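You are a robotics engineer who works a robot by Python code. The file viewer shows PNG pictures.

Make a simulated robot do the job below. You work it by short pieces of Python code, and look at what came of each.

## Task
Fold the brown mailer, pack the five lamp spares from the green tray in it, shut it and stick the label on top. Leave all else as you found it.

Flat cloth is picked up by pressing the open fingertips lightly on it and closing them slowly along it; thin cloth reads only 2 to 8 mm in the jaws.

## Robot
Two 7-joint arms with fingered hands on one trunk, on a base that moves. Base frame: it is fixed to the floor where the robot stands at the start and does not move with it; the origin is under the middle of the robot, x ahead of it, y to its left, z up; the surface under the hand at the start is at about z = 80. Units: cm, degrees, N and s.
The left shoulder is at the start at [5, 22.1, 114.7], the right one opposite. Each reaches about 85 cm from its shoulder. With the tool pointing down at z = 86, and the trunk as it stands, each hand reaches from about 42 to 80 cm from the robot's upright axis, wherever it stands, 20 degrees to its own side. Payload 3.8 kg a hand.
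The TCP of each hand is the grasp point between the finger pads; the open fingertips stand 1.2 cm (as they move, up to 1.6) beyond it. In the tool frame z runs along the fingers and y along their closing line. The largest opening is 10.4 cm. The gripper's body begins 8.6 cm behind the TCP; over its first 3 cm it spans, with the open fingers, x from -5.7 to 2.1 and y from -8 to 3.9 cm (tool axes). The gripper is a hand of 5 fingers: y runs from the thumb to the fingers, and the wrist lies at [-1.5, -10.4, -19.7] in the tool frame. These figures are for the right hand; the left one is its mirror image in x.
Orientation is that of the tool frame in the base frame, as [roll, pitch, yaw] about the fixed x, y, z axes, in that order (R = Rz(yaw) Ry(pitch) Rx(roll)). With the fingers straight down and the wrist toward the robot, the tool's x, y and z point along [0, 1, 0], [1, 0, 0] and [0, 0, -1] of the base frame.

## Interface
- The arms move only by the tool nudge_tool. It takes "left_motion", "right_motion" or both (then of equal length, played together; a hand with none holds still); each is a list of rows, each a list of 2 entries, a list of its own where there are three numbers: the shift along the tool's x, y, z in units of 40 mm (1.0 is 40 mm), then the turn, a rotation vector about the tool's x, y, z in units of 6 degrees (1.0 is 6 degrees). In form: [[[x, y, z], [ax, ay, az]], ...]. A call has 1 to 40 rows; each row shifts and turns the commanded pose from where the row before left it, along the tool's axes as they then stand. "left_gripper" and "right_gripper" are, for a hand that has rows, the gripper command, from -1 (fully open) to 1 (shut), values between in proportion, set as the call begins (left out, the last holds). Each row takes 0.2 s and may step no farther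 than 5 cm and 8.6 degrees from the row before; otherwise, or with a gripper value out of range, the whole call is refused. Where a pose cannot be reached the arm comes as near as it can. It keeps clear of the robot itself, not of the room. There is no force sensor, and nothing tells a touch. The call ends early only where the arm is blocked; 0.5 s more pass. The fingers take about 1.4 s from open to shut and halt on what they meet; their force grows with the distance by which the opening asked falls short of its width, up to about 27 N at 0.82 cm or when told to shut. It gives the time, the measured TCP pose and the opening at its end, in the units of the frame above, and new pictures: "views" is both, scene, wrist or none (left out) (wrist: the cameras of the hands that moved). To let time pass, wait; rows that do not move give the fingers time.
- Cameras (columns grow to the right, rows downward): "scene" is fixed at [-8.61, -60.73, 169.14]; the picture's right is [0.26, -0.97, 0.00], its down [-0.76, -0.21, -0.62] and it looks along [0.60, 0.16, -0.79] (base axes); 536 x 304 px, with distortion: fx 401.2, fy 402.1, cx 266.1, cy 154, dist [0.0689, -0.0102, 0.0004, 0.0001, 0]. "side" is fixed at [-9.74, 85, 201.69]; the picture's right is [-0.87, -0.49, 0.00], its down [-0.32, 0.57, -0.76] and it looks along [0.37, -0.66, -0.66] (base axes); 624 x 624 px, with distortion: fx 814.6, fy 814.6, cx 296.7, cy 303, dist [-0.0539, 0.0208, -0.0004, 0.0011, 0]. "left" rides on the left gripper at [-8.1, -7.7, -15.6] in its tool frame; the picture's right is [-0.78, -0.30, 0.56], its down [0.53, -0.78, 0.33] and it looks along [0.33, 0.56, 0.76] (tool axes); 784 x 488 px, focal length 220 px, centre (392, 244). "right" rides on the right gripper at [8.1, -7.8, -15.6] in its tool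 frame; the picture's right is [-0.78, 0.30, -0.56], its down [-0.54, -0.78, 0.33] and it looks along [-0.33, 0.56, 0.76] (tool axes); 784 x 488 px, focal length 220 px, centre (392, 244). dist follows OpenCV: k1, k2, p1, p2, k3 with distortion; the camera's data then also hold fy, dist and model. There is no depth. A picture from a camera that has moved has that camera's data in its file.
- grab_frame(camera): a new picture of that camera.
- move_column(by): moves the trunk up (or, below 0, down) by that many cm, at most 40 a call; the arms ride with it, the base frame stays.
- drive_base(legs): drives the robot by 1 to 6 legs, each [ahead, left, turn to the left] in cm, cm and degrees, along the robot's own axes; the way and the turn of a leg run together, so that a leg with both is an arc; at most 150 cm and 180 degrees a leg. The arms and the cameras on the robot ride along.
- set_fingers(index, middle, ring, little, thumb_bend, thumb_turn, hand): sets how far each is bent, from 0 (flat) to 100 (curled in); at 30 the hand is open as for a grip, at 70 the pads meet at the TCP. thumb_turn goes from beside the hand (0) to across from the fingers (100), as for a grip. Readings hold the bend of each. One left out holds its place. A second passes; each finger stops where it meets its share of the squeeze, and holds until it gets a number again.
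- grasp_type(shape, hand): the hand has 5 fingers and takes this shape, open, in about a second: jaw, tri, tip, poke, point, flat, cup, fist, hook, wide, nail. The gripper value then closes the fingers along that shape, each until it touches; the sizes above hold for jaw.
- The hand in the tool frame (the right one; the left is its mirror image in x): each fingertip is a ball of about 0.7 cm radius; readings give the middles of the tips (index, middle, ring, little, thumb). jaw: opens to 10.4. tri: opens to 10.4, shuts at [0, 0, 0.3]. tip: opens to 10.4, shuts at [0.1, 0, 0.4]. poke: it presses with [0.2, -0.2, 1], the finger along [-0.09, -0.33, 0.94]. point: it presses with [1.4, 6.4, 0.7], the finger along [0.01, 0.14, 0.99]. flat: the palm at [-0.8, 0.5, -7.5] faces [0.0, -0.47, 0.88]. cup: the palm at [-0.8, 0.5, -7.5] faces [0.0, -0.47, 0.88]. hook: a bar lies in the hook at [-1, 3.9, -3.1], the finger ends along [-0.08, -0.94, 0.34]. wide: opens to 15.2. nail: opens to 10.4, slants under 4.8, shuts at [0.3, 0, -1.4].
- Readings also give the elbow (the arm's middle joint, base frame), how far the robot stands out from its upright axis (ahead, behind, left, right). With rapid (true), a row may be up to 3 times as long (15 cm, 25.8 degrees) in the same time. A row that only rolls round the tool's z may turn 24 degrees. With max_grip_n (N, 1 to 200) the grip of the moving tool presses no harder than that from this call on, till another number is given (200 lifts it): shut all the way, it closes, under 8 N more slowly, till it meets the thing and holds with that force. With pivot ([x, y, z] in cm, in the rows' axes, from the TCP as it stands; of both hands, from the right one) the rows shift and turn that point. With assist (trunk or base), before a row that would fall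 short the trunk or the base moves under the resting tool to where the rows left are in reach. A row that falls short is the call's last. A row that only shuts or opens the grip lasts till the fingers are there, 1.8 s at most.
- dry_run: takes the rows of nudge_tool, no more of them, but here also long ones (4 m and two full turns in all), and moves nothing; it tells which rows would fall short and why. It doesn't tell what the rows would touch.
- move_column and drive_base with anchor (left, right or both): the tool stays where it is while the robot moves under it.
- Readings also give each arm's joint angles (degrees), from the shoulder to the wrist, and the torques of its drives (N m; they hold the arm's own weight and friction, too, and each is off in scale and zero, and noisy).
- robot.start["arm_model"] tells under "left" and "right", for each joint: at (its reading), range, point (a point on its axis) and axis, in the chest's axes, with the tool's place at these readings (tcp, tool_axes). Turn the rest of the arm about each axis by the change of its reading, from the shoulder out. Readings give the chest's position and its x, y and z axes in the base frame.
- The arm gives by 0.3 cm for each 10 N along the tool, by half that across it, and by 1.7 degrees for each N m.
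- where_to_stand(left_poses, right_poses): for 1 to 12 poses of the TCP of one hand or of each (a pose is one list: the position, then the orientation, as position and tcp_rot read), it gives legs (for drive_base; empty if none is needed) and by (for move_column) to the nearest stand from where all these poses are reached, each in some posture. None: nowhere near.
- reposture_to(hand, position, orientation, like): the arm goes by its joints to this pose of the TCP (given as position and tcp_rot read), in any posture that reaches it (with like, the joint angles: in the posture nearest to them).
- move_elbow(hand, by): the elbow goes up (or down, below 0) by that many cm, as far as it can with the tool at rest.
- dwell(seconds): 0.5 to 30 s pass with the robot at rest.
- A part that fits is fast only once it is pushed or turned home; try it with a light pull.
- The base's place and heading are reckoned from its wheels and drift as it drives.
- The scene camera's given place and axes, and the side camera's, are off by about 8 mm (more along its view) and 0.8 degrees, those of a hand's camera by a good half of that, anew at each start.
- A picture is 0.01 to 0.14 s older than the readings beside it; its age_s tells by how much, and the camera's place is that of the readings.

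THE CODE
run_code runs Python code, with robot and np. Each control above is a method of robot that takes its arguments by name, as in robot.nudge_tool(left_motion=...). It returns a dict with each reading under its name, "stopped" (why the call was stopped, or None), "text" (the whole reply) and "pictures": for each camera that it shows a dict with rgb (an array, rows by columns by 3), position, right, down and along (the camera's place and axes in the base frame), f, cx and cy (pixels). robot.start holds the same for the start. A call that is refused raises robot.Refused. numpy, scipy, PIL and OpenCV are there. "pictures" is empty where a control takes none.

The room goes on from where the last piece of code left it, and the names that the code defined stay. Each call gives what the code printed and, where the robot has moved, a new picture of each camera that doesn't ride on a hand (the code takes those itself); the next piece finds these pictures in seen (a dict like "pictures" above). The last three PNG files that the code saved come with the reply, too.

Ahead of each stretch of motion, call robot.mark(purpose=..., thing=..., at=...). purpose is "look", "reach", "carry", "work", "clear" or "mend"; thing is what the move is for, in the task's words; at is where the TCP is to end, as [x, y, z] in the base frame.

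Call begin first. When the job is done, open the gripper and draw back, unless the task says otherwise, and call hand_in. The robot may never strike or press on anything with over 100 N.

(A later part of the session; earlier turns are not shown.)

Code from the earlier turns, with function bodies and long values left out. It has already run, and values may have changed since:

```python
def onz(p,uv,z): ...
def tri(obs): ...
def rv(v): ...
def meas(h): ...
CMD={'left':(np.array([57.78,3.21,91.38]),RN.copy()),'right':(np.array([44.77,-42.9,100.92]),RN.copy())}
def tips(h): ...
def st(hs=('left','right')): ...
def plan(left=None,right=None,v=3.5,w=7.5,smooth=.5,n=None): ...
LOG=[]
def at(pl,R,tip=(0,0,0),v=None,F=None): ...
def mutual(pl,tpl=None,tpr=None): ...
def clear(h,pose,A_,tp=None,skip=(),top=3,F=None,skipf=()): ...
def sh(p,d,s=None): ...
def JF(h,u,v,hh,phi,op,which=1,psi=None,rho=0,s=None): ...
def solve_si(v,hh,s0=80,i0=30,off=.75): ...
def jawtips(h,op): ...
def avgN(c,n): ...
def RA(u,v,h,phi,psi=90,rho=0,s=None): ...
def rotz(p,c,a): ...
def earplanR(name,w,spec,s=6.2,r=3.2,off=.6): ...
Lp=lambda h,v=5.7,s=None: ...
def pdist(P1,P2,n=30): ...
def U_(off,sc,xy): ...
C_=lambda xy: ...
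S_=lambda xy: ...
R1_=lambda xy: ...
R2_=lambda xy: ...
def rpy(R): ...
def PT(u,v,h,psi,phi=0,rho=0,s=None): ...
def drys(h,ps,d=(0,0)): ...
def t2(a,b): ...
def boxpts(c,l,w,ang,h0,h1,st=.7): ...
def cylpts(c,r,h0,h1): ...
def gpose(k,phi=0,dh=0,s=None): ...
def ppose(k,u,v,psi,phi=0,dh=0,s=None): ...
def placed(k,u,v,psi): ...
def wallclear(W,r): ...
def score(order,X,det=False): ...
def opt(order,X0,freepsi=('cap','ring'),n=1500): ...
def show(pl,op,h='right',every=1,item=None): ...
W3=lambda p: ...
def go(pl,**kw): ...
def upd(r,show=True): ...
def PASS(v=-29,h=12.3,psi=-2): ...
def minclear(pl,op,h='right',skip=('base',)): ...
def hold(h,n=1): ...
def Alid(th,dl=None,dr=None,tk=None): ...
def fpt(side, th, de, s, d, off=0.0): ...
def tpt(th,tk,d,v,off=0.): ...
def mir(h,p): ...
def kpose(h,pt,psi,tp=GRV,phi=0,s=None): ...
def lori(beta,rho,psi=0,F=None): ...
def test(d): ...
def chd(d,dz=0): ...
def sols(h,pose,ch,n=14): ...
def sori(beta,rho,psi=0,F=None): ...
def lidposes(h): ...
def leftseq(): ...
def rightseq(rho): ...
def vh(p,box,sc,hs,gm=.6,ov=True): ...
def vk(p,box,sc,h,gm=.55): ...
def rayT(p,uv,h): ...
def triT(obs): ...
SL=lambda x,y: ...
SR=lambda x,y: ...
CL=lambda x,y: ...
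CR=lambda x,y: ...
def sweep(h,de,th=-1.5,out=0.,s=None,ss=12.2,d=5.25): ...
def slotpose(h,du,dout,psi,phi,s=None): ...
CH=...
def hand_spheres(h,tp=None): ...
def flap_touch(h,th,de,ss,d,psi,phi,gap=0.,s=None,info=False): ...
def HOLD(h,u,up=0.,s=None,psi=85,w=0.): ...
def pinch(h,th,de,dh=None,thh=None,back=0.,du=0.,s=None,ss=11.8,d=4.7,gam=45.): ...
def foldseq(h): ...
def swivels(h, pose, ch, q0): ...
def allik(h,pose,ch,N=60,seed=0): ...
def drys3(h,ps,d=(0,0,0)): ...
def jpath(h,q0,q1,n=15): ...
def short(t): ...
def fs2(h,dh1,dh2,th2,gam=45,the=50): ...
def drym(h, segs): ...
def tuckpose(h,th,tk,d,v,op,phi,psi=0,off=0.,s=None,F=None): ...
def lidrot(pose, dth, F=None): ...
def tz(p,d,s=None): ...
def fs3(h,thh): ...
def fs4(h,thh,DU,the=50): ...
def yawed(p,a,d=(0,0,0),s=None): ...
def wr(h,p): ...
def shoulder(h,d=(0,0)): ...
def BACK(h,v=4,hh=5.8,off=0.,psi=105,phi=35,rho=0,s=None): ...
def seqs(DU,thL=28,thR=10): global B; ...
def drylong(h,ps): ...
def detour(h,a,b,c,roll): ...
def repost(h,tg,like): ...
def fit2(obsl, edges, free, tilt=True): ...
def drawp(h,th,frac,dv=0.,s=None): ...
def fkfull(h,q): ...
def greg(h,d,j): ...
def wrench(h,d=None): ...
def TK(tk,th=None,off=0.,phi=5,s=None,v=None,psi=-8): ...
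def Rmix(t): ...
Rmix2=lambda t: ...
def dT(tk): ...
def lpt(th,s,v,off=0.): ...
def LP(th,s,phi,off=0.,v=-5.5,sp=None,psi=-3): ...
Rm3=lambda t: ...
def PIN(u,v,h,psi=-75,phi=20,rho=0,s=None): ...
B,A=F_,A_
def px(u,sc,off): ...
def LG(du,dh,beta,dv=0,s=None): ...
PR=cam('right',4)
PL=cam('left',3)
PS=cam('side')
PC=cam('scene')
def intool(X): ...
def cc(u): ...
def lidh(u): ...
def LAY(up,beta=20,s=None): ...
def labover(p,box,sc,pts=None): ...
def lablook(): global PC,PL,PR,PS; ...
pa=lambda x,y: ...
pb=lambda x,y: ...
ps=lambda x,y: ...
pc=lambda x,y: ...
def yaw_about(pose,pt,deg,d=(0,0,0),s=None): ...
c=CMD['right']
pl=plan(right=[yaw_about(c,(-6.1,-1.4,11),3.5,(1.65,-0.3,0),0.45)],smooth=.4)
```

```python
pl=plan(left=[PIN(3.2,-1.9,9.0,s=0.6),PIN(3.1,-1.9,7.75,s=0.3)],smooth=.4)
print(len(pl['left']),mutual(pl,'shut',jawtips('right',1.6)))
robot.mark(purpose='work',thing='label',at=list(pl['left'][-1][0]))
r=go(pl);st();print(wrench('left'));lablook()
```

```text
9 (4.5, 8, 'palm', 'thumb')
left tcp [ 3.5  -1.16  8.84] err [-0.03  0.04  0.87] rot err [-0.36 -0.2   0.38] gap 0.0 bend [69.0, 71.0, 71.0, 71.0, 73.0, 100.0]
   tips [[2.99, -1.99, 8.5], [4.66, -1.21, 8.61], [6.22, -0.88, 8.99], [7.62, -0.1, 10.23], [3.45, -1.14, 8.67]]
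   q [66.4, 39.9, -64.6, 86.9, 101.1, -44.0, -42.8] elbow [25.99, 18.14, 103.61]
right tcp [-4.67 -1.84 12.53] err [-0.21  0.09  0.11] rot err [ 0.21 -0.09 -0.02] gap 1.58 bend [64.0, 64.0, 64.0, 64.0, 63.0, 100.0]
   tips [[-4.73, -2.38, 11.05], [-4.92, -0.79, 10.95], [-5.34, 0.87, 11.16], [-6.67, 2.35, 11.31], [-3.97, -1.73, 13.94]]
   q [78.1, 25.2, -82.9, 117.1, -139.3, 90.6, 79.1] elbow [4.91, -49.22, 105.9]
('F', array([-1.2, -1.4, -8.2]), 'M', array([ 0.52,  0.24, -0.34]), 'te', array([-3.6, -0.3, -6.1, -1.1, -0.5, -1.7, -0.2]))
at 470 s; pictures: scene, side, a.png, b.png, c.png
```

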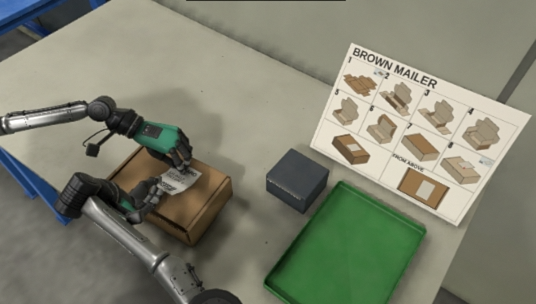

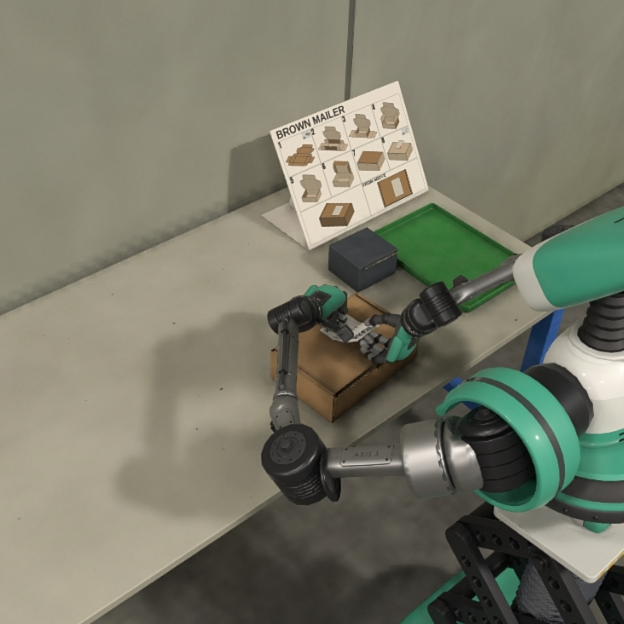

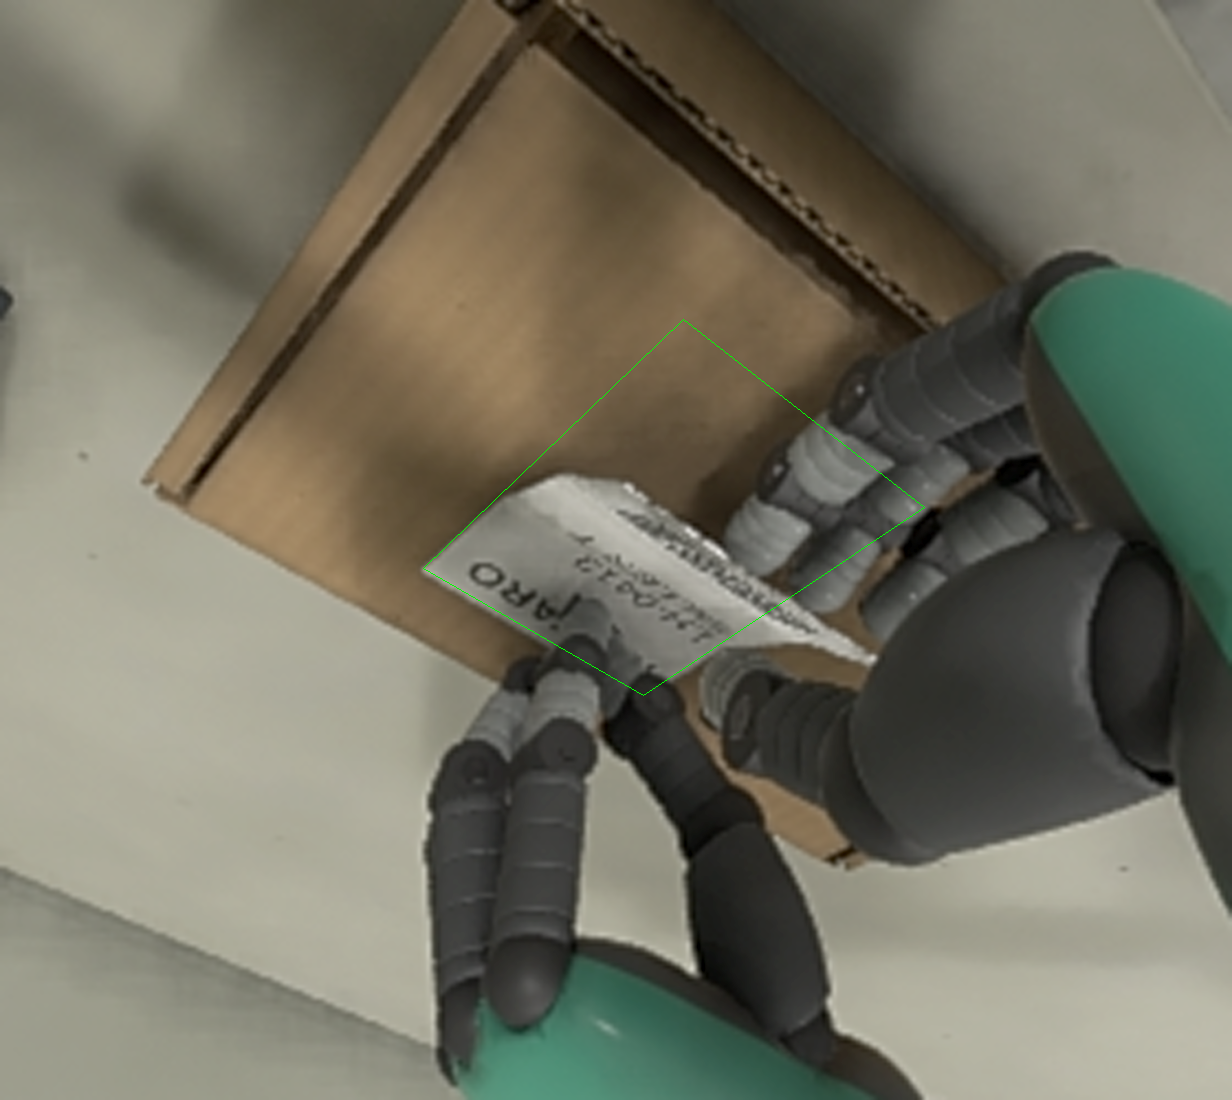

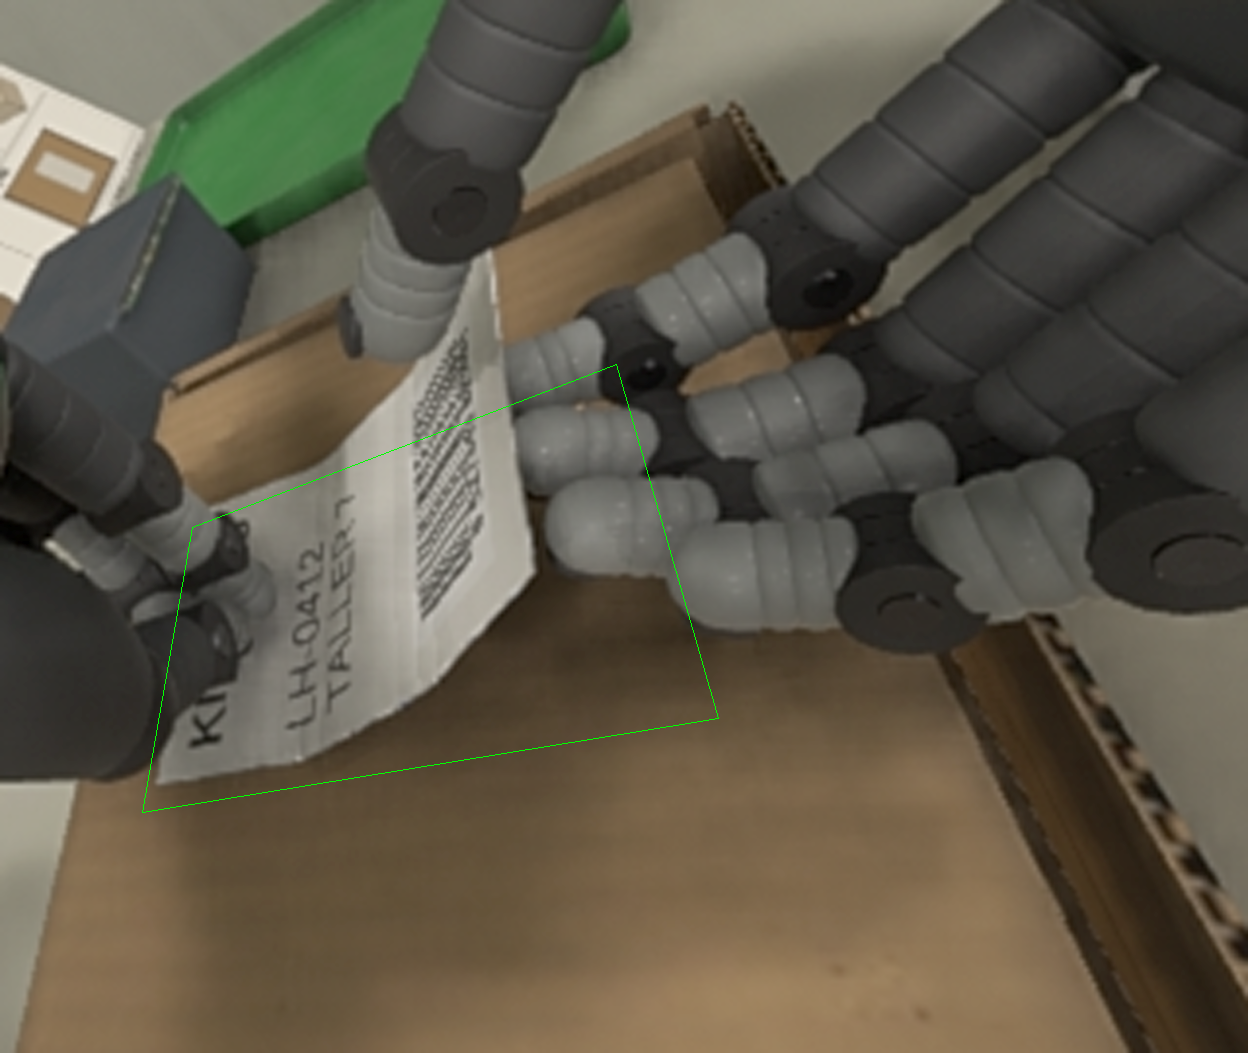

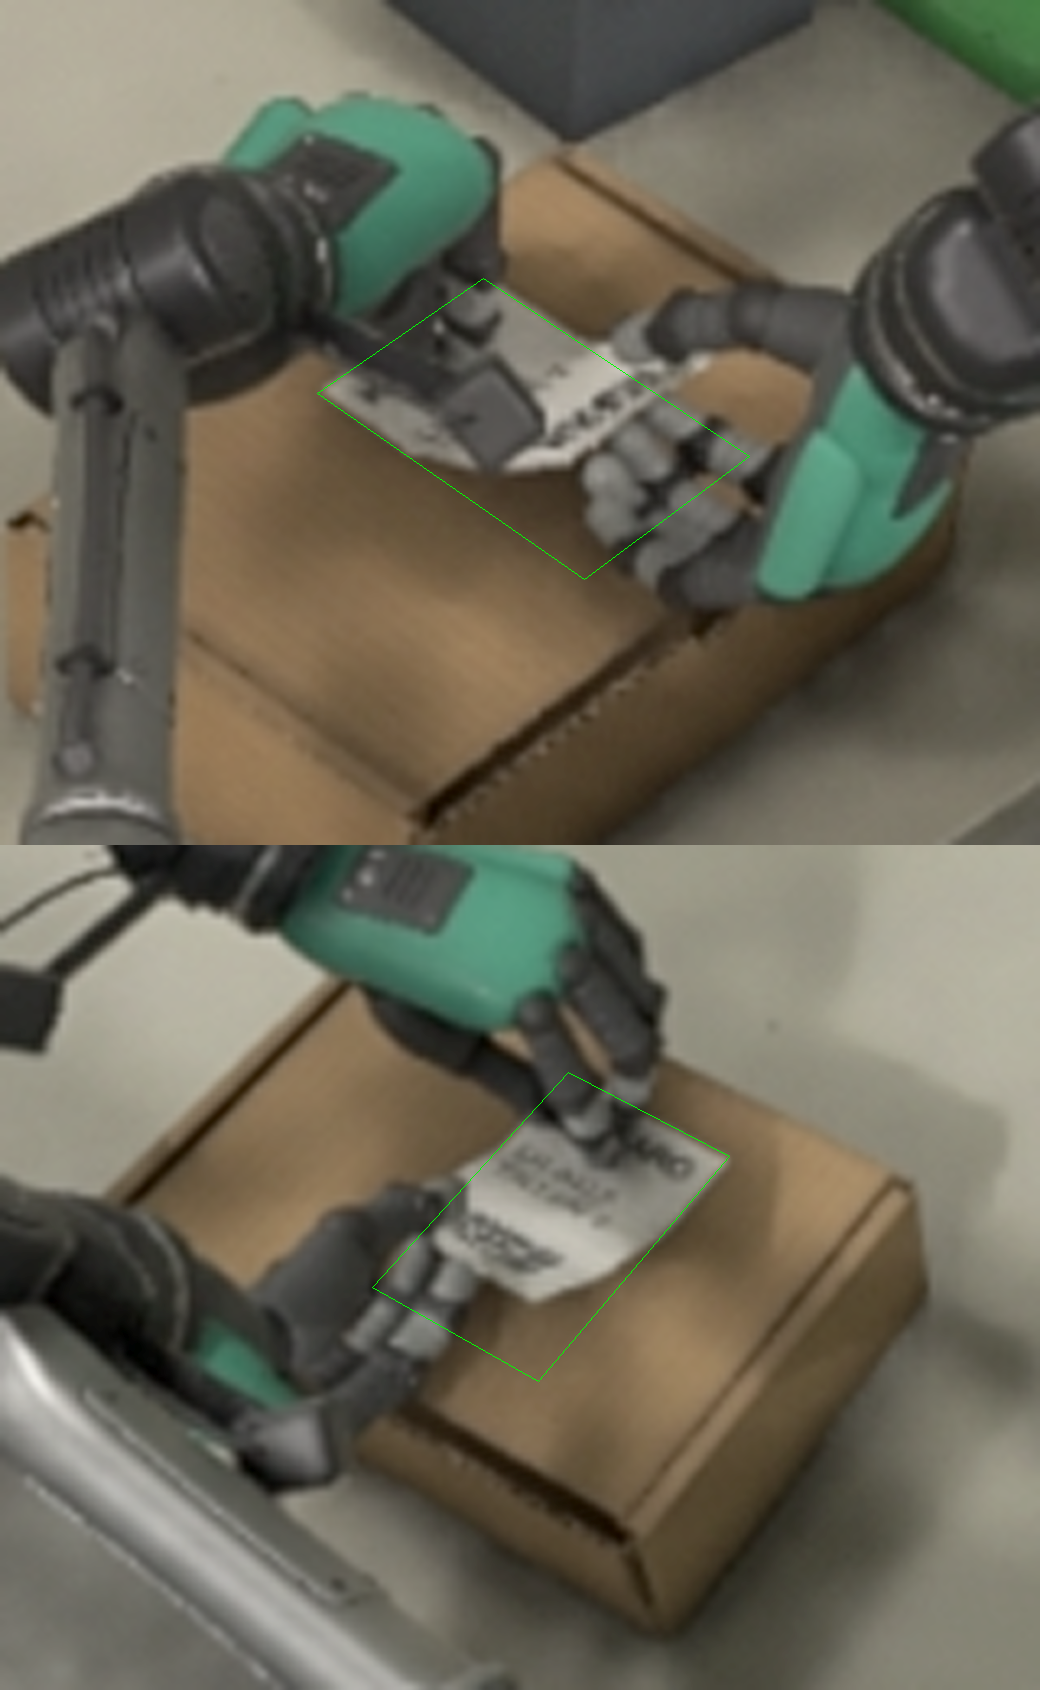

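```python
pl=plan(right=[sh(CMD['right'],(-2.0,0,-0.1),0.4)],smooth=.4)
robot.mark(purpose='clear',thing='label',at=list(pl['right'][-1][0]))
r=go(pl);st();print(wrench('left'));lablook()
```

```text
left tcp [ 3.5  -1.16  8.82] err [-0.03  0.04  0.85] rot err [-0.36 -0.2   0.38] gap 0.0 bend [69.0, 72.0, 71.0, 71.0, 73.0, 100.0]
   tips [[2.99, -1.99, 8.48], [4.66, -1.21, 8.59], [6.22, -0.88, 8.97], [7.62, -0.1, 10.21], [3.45, -1.14, 8.65]]
   q [66.4, 39.9, -64.6, 87.0, 101.0, -43.9, -42.8] elbow [25.99, 18.14, 103.61]
right tcp [-6.52 -1.96 12.33] err [-0.05 -0.03  0.01] rot err [ 0.21 -0.09 -0.12] gap 1.58 bend [64.0, 64.0, 64.0, 64.0, 63.0, 100.0]
   tips [[-6.58, -2.5, 10.85], [-6.77, -0.91, 10.75], [-7.19, 0.75, 10.96], [-8.51, 2.24, 11.11], [-5.82, -1.85, 13.74]]
   q [77.4, 25.7, -83.4, 120.7, -140.1, 92.6, 81.4] elbow [4.97, -49.35, 105.78]
('F', array([-0.6, -2.4, -7.4]), 'M', array([ 0.77,  0.41, -0.45]), 'te', array([-3. , -0.9, -6. , -1. , -0.5, -1.8, -0.1]))
at 472 s; pictures: scene, side, a.png, b.png, c.png
```

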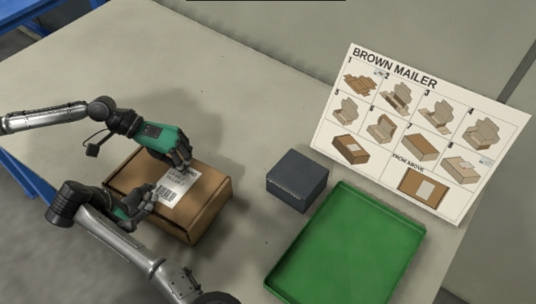

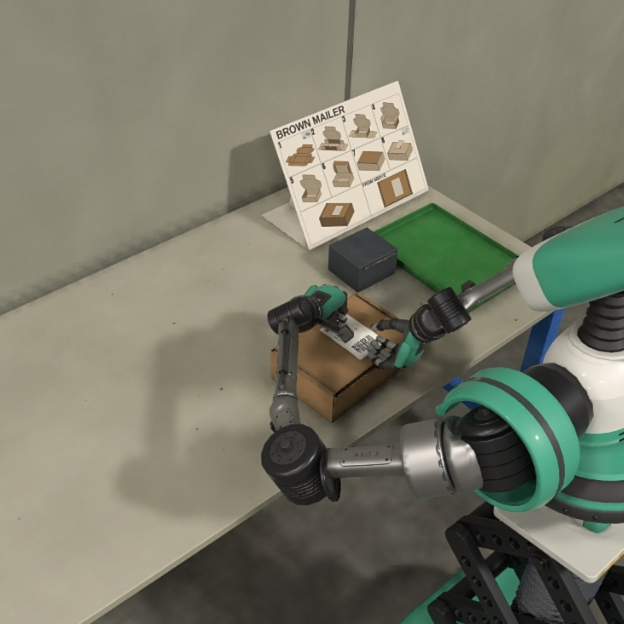

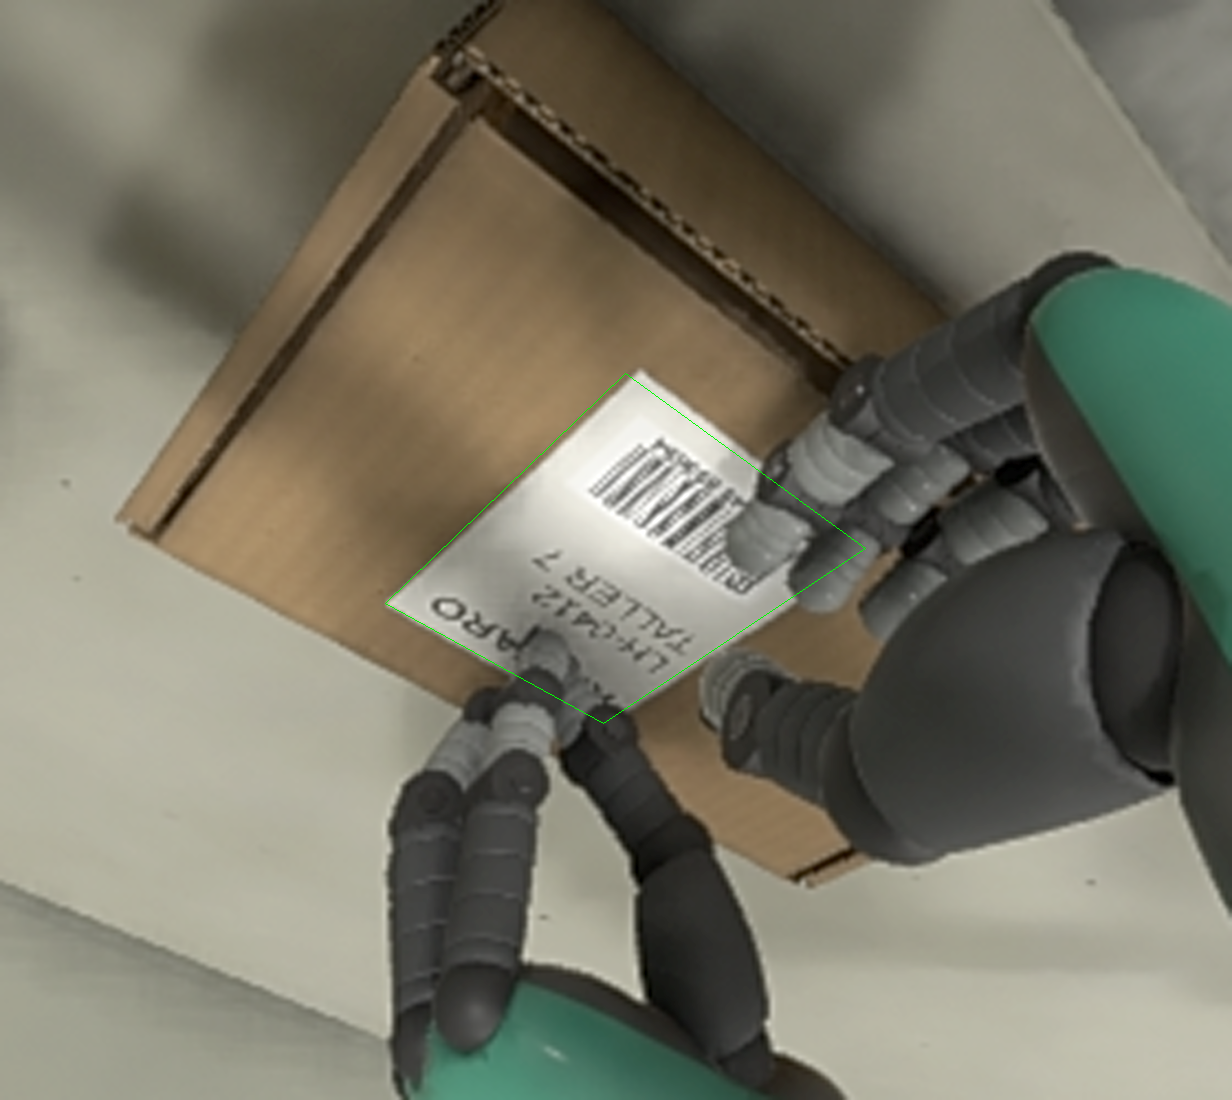

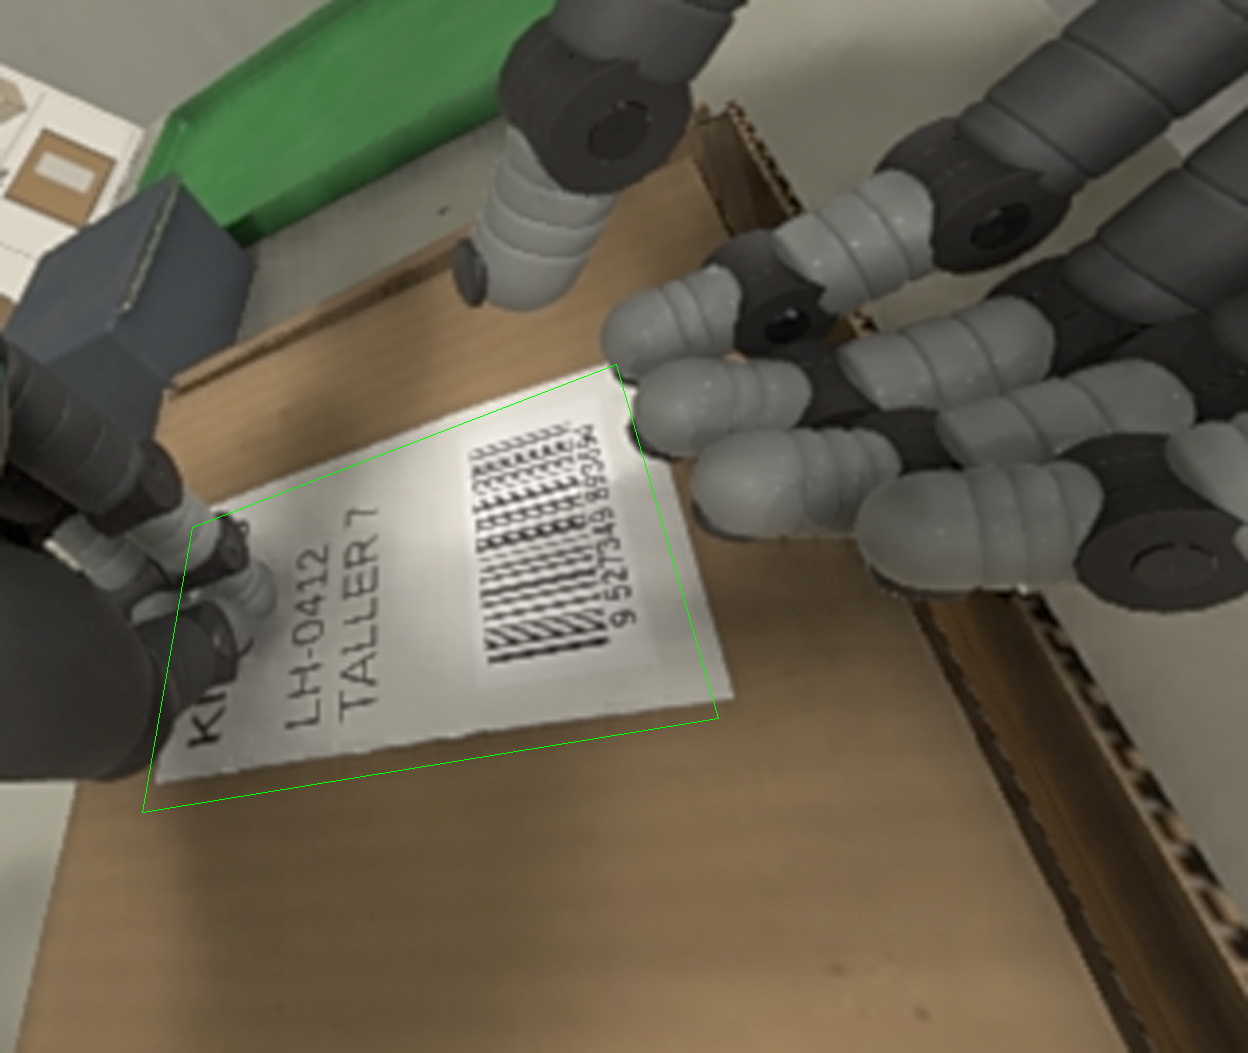

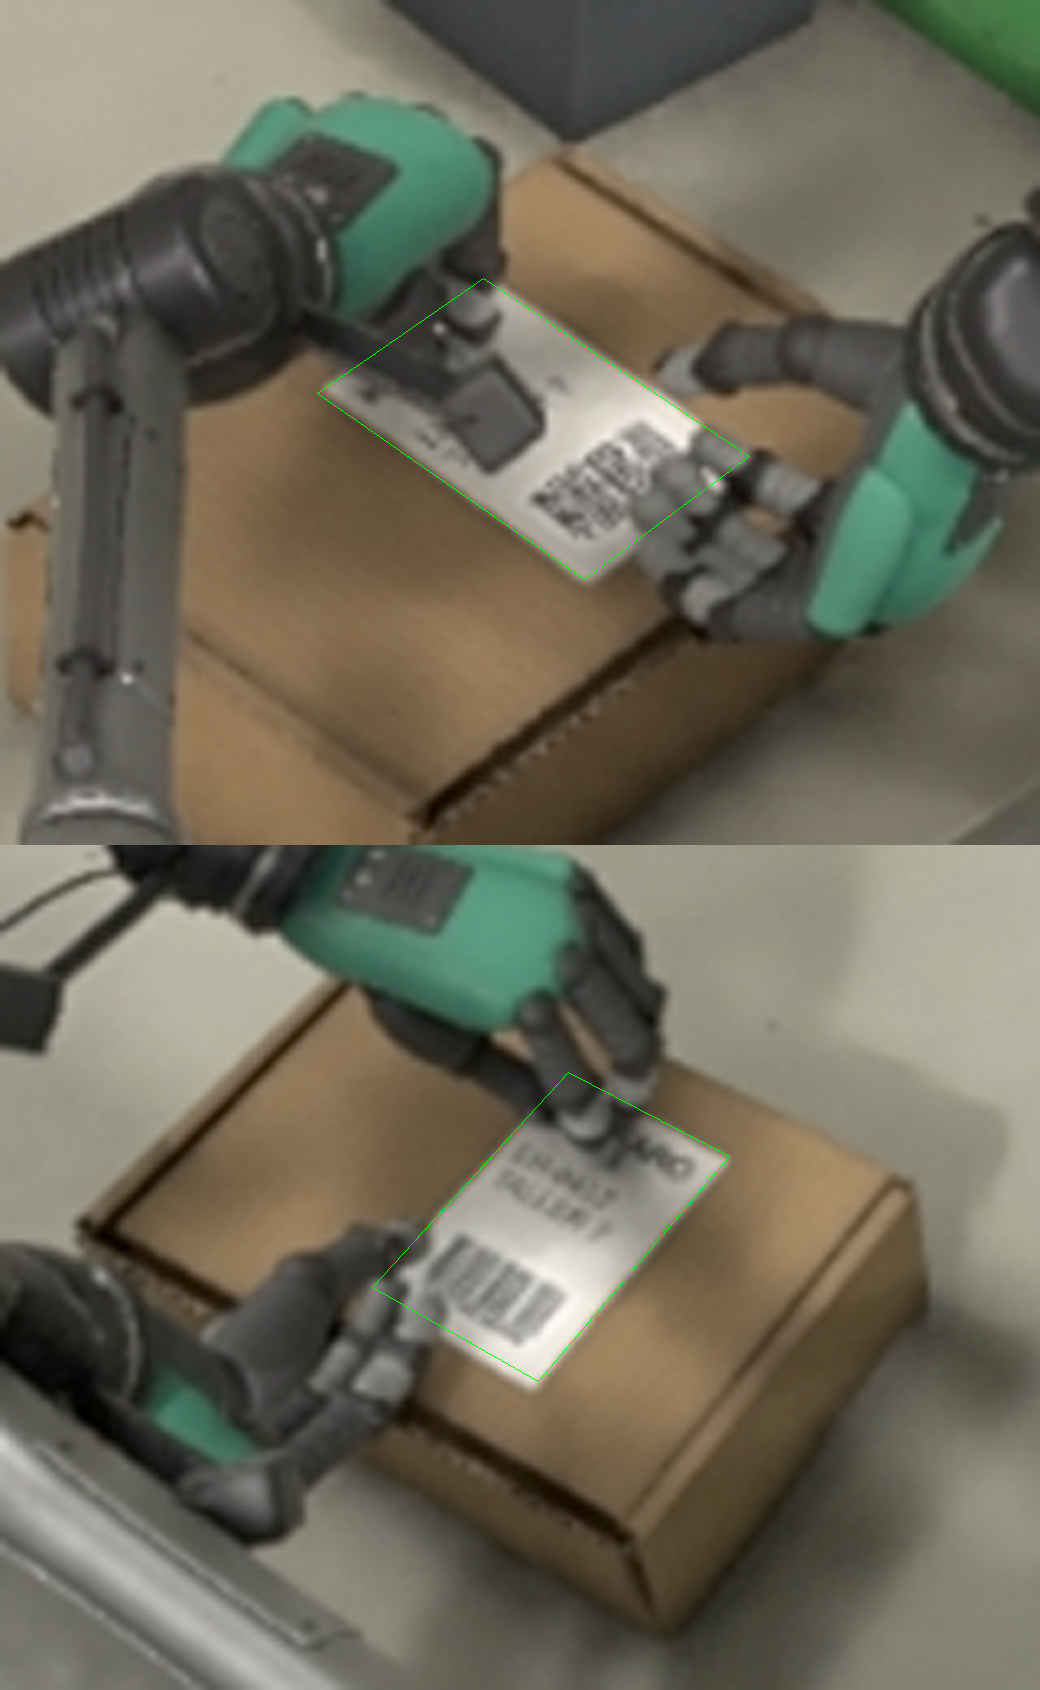

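```python
p,R=meas('right');TR=(tips('right')-p)@R;print(TR.round(2))
MID=np.array([-1.05,1.53,0.36])
def WIPE(u,v,dh,beta=50,rho=0,psi=0,s=None): return at((u,v,lidh(u)+0.85+dh),sori(beta,rho,psi),MID,s)
for beta in (42,50,58):
  for rho in (-5,0,5):
    q=WIPE(0,-0.45,0,beta,rho);W=B.l(TR@q[1].T+q[0])
    print(beta,rho,W[:,2].round(2),W[:,1].round(1),W[:,0].round(1),mutual({'right':[q]},'shut',TR),clear('right',q,A,TR,top=3))
print(CH)
```

```text
[[ 0.54  1.42  0.41]
 [-1.05  1.55  0.36]
 [-2.74  1.47 -0.01]
 [-4.3   1.76 -1.22]
 [-0.07 -1.56  0.18]]
42 -5 [ 8.38  8.41  8.82  9.5  10.79] [-2.  -0.4  1.2  2.6 -1.4] [ 0.2 -0.  -0.3 -1.5  2. ] (-0.3, 0, 'index', 'thumb') [(0.1, 'lid', 'middle'), (0.3, 'lid', 'index'), (0.7, 'lid', 'ring')]
42 0 [ 8.48  8.41  8.72  9.31 10.85] [-2.  -0.5  1.2  2.8 -1.4] [ 0.1 -0.  -0.2 -1.3  1.9] (-0.2, 0, 'index', 'thumb') [(0.1, 'lid', 'middle'), (0.4, 'lid', 'index'), (0.6, 'lid', 'ring')]
42 5 [ 8.57  8.41  8.62  9.12 10.9 ] [-2.  -0.5  1.3  2.9 -1.4] [ 0.  -0.  -0.1 -1.1  1.9] (-0.1, 0, 'index', 'thumb') [(0.1, 'lid', 'middle'), (0.5, 'lid', 'index'), (0.5, 'lid', 'ring')]
50 -5 [ 8.35  8.42  8.86  9.7  10.49] [-2.  -0.4  1.2  2.6 -1.4] [ 0.2 -0.  -0.3 -1.4  2.3] (-0.6, 0, 'index', 'thumb') [(0.3, 'lid', 'index'), (0.3, 'lid', 'middle'), (0.8, 'lid', 'ring')]
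50 0 [ 8.46  8.42  8.75  9.49 10.55] [-2.  -0.4  1.2  2.8 -1.4] [ 0.1 -0.  -0.2 -1.2  2.3] (-0.5, 0, 'index', 'thumb') [(0.3, 'lid', 'middle'), (0.4, 'lid', 'index'), (0.7, 'lid', 'ring')]
50 5 [ 8.57  8.42  8.64  9.27 10.62] [-2.  -0.5  1.3  2.9 -1.4] [ 0.  -0.  -0.1 -1.   2.2] (-0.4, 0, 'index', 'thumb') [(0.3, 'lid', 'middle'), (0.5, 'lid', 'index'), (0.5, 'lid', 'ring')]
58 -5 [ 8.33  8.42  8.9   9.88 10.15] [-2.  -0.4  1.2  2.6 -1.4] [ 0.2 -0.  -0.2 -1.2  2.6] (-1.2, 0, 'index', 'thumb') [(0.2, 'lid', 'index'), (0.3, 'lid', 'middle'), (0.8, 'lid', 'ring')]
58 0 [ 8.44  8.42  8.77  9.65 10.22] [-2.  -0.4  1.2  2.8 -1.4] [ 0.1 -0.  -0.1 -1.   2.5] (-1.2, 0, 'index', 'thumb') [(0.3, 'lid', 'middle'), (0.3, 'lid', 'index'), (0.7, 'lid', 'ring')]
58 5 [ 8.56  8.42  8.65  9.4  10.29] [-2.  -0.5  1.3  2.9 -1.4] [ 0.  -0.  -0.1 -0.9  2.5] (-1.2, 0, 'index', 'thumb') [(0.3, 'lid', 'middle'), (0.5, 'lid', 'index'), (0.6, 'lid', 'ring')]
{'index': [((1.0, 2.6, -7.6), 0.9), ((0.7, 1.95, -3.15), 0.8), ((0.62, 1.15, -1.0), 0.75), ((0.6, 0.45, 0.4), 0.7)], 'middle': [((-1.1, 3.3, -7.8), 0.9), ((-1.15, 3.3, -2.95), 0.8), ((-1.1, 1.6, -0.7), 0.75), ((-1.1, 0.45, 0.4), 0.7)], 'ring': [((-2.9, 2.9, -7.9), 0.85), ((-2.85, 2.95, -3.3), 0.78), ((-2.75, 1.5, -1.05), 0.72), ((-2.7, 0.6, 0), 0.7)], 'little': [((-4.7, 2.1, -8.2), 0.85), ((-4.7, 2.35, -4.6), 0.75), ((-4.4, 1.4, -2.5), 0.7), ((-4.2, 0.8, -1.2), 0.68)], 'thumb': [((0.5, -2.9, -8.5), 1.5), ((0.4, -3.1, -6), 1.4), ((0.2, -3, -3.2), 1.0), ((0, -1.55, -0.8), 0.78), ((0, -0.4, 0.3), 0.7)]}
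at 472 s; pictures: none, as the robot has not moved
```

```python
MID=np.array([-1.1,0.45,0.4])
def WIPE(u,v,dh,beta=50,rho=0,psi=0,s=None): return at((u,v,lidh(u)+0.85+dh),sori(beta,rho,psi),MID,s)
rw=[WIPE(-2.8,-0.6,2.8,38,4,s=2.0),WIPE(-0.2,-0.45,1.2,50,7,s=1.2),WIPE(0.1,-0.45,-0.35,50,7,s=0.45),WIPE(-5.2,-0.45,-0.35,50,7,s=0.7),WIPE(-5.4,-0.9,1.2,50,6,s=0.7)]
pl=plan(right=rw,smooth=.4)
print(len(pl['right']),mutual(pl,'shut','shut'),mutual({'right':pl['right'][:4]},'shut',TR))
for q in pl['right']: print(B.l(q[0]+q[1]@MID).round(2),clear('right',q,A,'shut',top=2))
print(drylong('right',[w[:2] for w in rw]))
```

```text
21 (0.6, 6, 'palm', 'thumb') (2.6, 3, 'index', 'thumb')
[-5.98 -0.79 11.71] [(2.1, 'front', 'middle'), (2.6, 'front', 'ring')]
[-4.79 -0.72 11.51] [(2.2, 'front', 'middle'), (2.6, 'tuck', 'middle')]
[-3.49 -0.64 11.3 ] [(2.7, 'front', 'middle'), (2.7, 'tuck', 'middle')]
[-2.35 -0.57 10.91] [(2.7, 'lid', 'middle'), (2.9, 'tuck', 'middle')]
[-1.38 -0.52 10.33] [(2.2, 'lid', 'middle'), (2.3, 'lid', 'ring')]
[-0.47 -0.47  9.77] [(1.7, 'lid', 'middle'), (1.8, 'lid', 'ring')]
[-0.14 -0.45  9.3 ] [(1.2, 'lid', 'middle'), (1.3, 'lid', 'ring')]
[-0.05 -0.45  8.87] [(0.8, 'lid', 'middle'), (0.9, 'lid', 'ring')]
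[ 0.03 -0.45  8.45] [(0.4, 'lid', 'middle'), (0.4, 'lid', 'ring')]
[-0.06 -0.45  8.12] [(0.0, 'lid', 'middle'), (0.1, 'lid', 'ring')]
[-0.66 -0.45  8.07] [(-0.0, 'lid', 'middle'), (0.1, 'lid', 'ring')]
[-1.33 -0.45  8.06] [(-0.0, 'lid', 'middle'), (0.1, 'lid', 'ring')]
[-2.   -0.45  8.05] [(-0.0, 'lid', 'middle'), (0.1, 'lid', 'ring')]
[-2.67 -0.45  8.04] [(-0.0, 'lid', 'middle'), (0.1, 'lid', 'ring')]
[-3.34 -0.45  8.03] [(-0.0, 'lid', 'middle'), (0.1, 'lid', 'ring')]
[-4.02 -0.45  8.02] [(-0.0, 'lid', 'middle'), (0.1, 'lid', 'ring')]
[-4.69 -0.45  8.01] [(0.0, 'lid', 'middle'), (0.1, 'lid', 'ring')]
[-5.18 -0.51  8.2 ] [(0.2, 'lid', 'middle'), (0.3, 'lid', 'ring')]
[-5.3  -0.68  8.8 ] [(0.8, 'lid', 'middle'), (0.9, 'lid', 'ring')]
[-5.38 -0.85  9.39] [(1.4, 'lid', 'middle'), (1.5, 'lid', 'ring')]
[-5.4  -0.9   9.55] [(1.5, 'lid', 'middle'), (1.6, 'lid', 'ring')]
OK
at 472 s; pictures: scene, side
```

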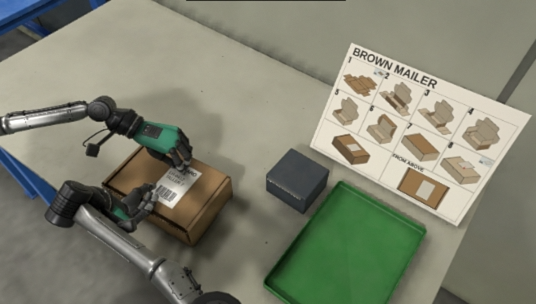

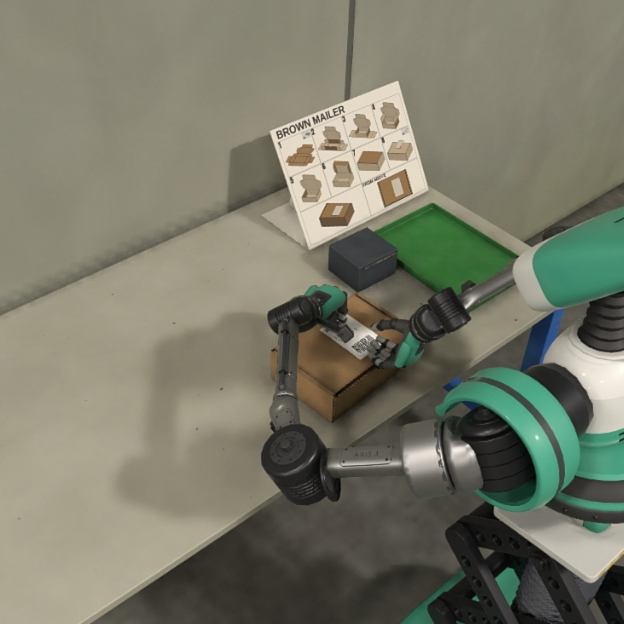

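```python
rw=[WIPE(-3.2,-0.6,2.8,38,4,s=2.0),WIPE(-0.9,-0.45,1.2,48,7,s=1.2),WIPE(-0.5,-0.45,-0.3,48,7,s=0.45),WIPE(-0.7,-0.45,-0.35,48,7,s=0.2),WIPE(-5.1,-0.45,-0.35,48,7,s=0.7),WIPE(-5.3,-0.45,-0.35,48,7,s=0.2)]
pl=plan(right=rw,smooth=.4)
m=mutual(pl,'shut','shut');print(len(pl['right']),m)
assert m[0]>1.0
robot.mark(purpose='work',thing='label',at=list(pl['right'][-1][0]))
r=go(pl,right_gripper=1.0);st();print(wrench('left'),wrench('right'));lablook()
```

```text
19 (1.4, 5, 'palm', 'thumb')
left tcp [ 3.5  -1.2   8.79] err [-0.04  0.01  0.82] rot err [-0.33 -0.3   0.38] gap 0.0 bend [69.0, 72.0, 71.0, 71.0, 73.0, 100.0]
   tips [[2.99, -2.02, 8.45], [4.66, -1.24, 8.56], [6.22, -0.91, 8.94], [7.62, -0.13, 10.18], [3.45, -1.18, 8.62]]
   q [66.4, 39.9, -64.6, 87.1, 100.9, -43.9, -42.7] elbow [26.09, 18.25, 103.23]
right tcp [-5.36 -1.46  8.68] err [-0.04  0.03 -0.02] rot err [ 0.09 -0.09 -0.01] gap 0.0 bend [70.0, 72.0, 71.0, 71.0, 72.0, 100.0]
   tips [[-5.44, -2.18, 8.25], [-5.18, -0.43, 8.29], [-5.34, 1.32, 8.09], [-6.26, 2.92, 8.75], [-4.97, -1.49, 8.79]]
   q [81.4, 13.1, -80.0, 93.3, -112.2, 100.5, 76.1] elbow [9.12, -44.43, 107.2]
('F', array([-0.7, -1.6, -7. ]), 'M', array([ 0.68,  0.43, -0.49]), 'te', array([-2.9, -0.6, -5.8, -1.1, -0.4, -1.8, -0.1])) ('F', array([14.4,  3.2, 22.5]), 'M', array([-0.51,  1.88, -0.67]), 'te', array([11.8, -0.7,  9.1, -3.7, -2.3,  0. ,  0.1]))
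at 476 s; pictures: scene, side, a.png, b.png, c.png
```

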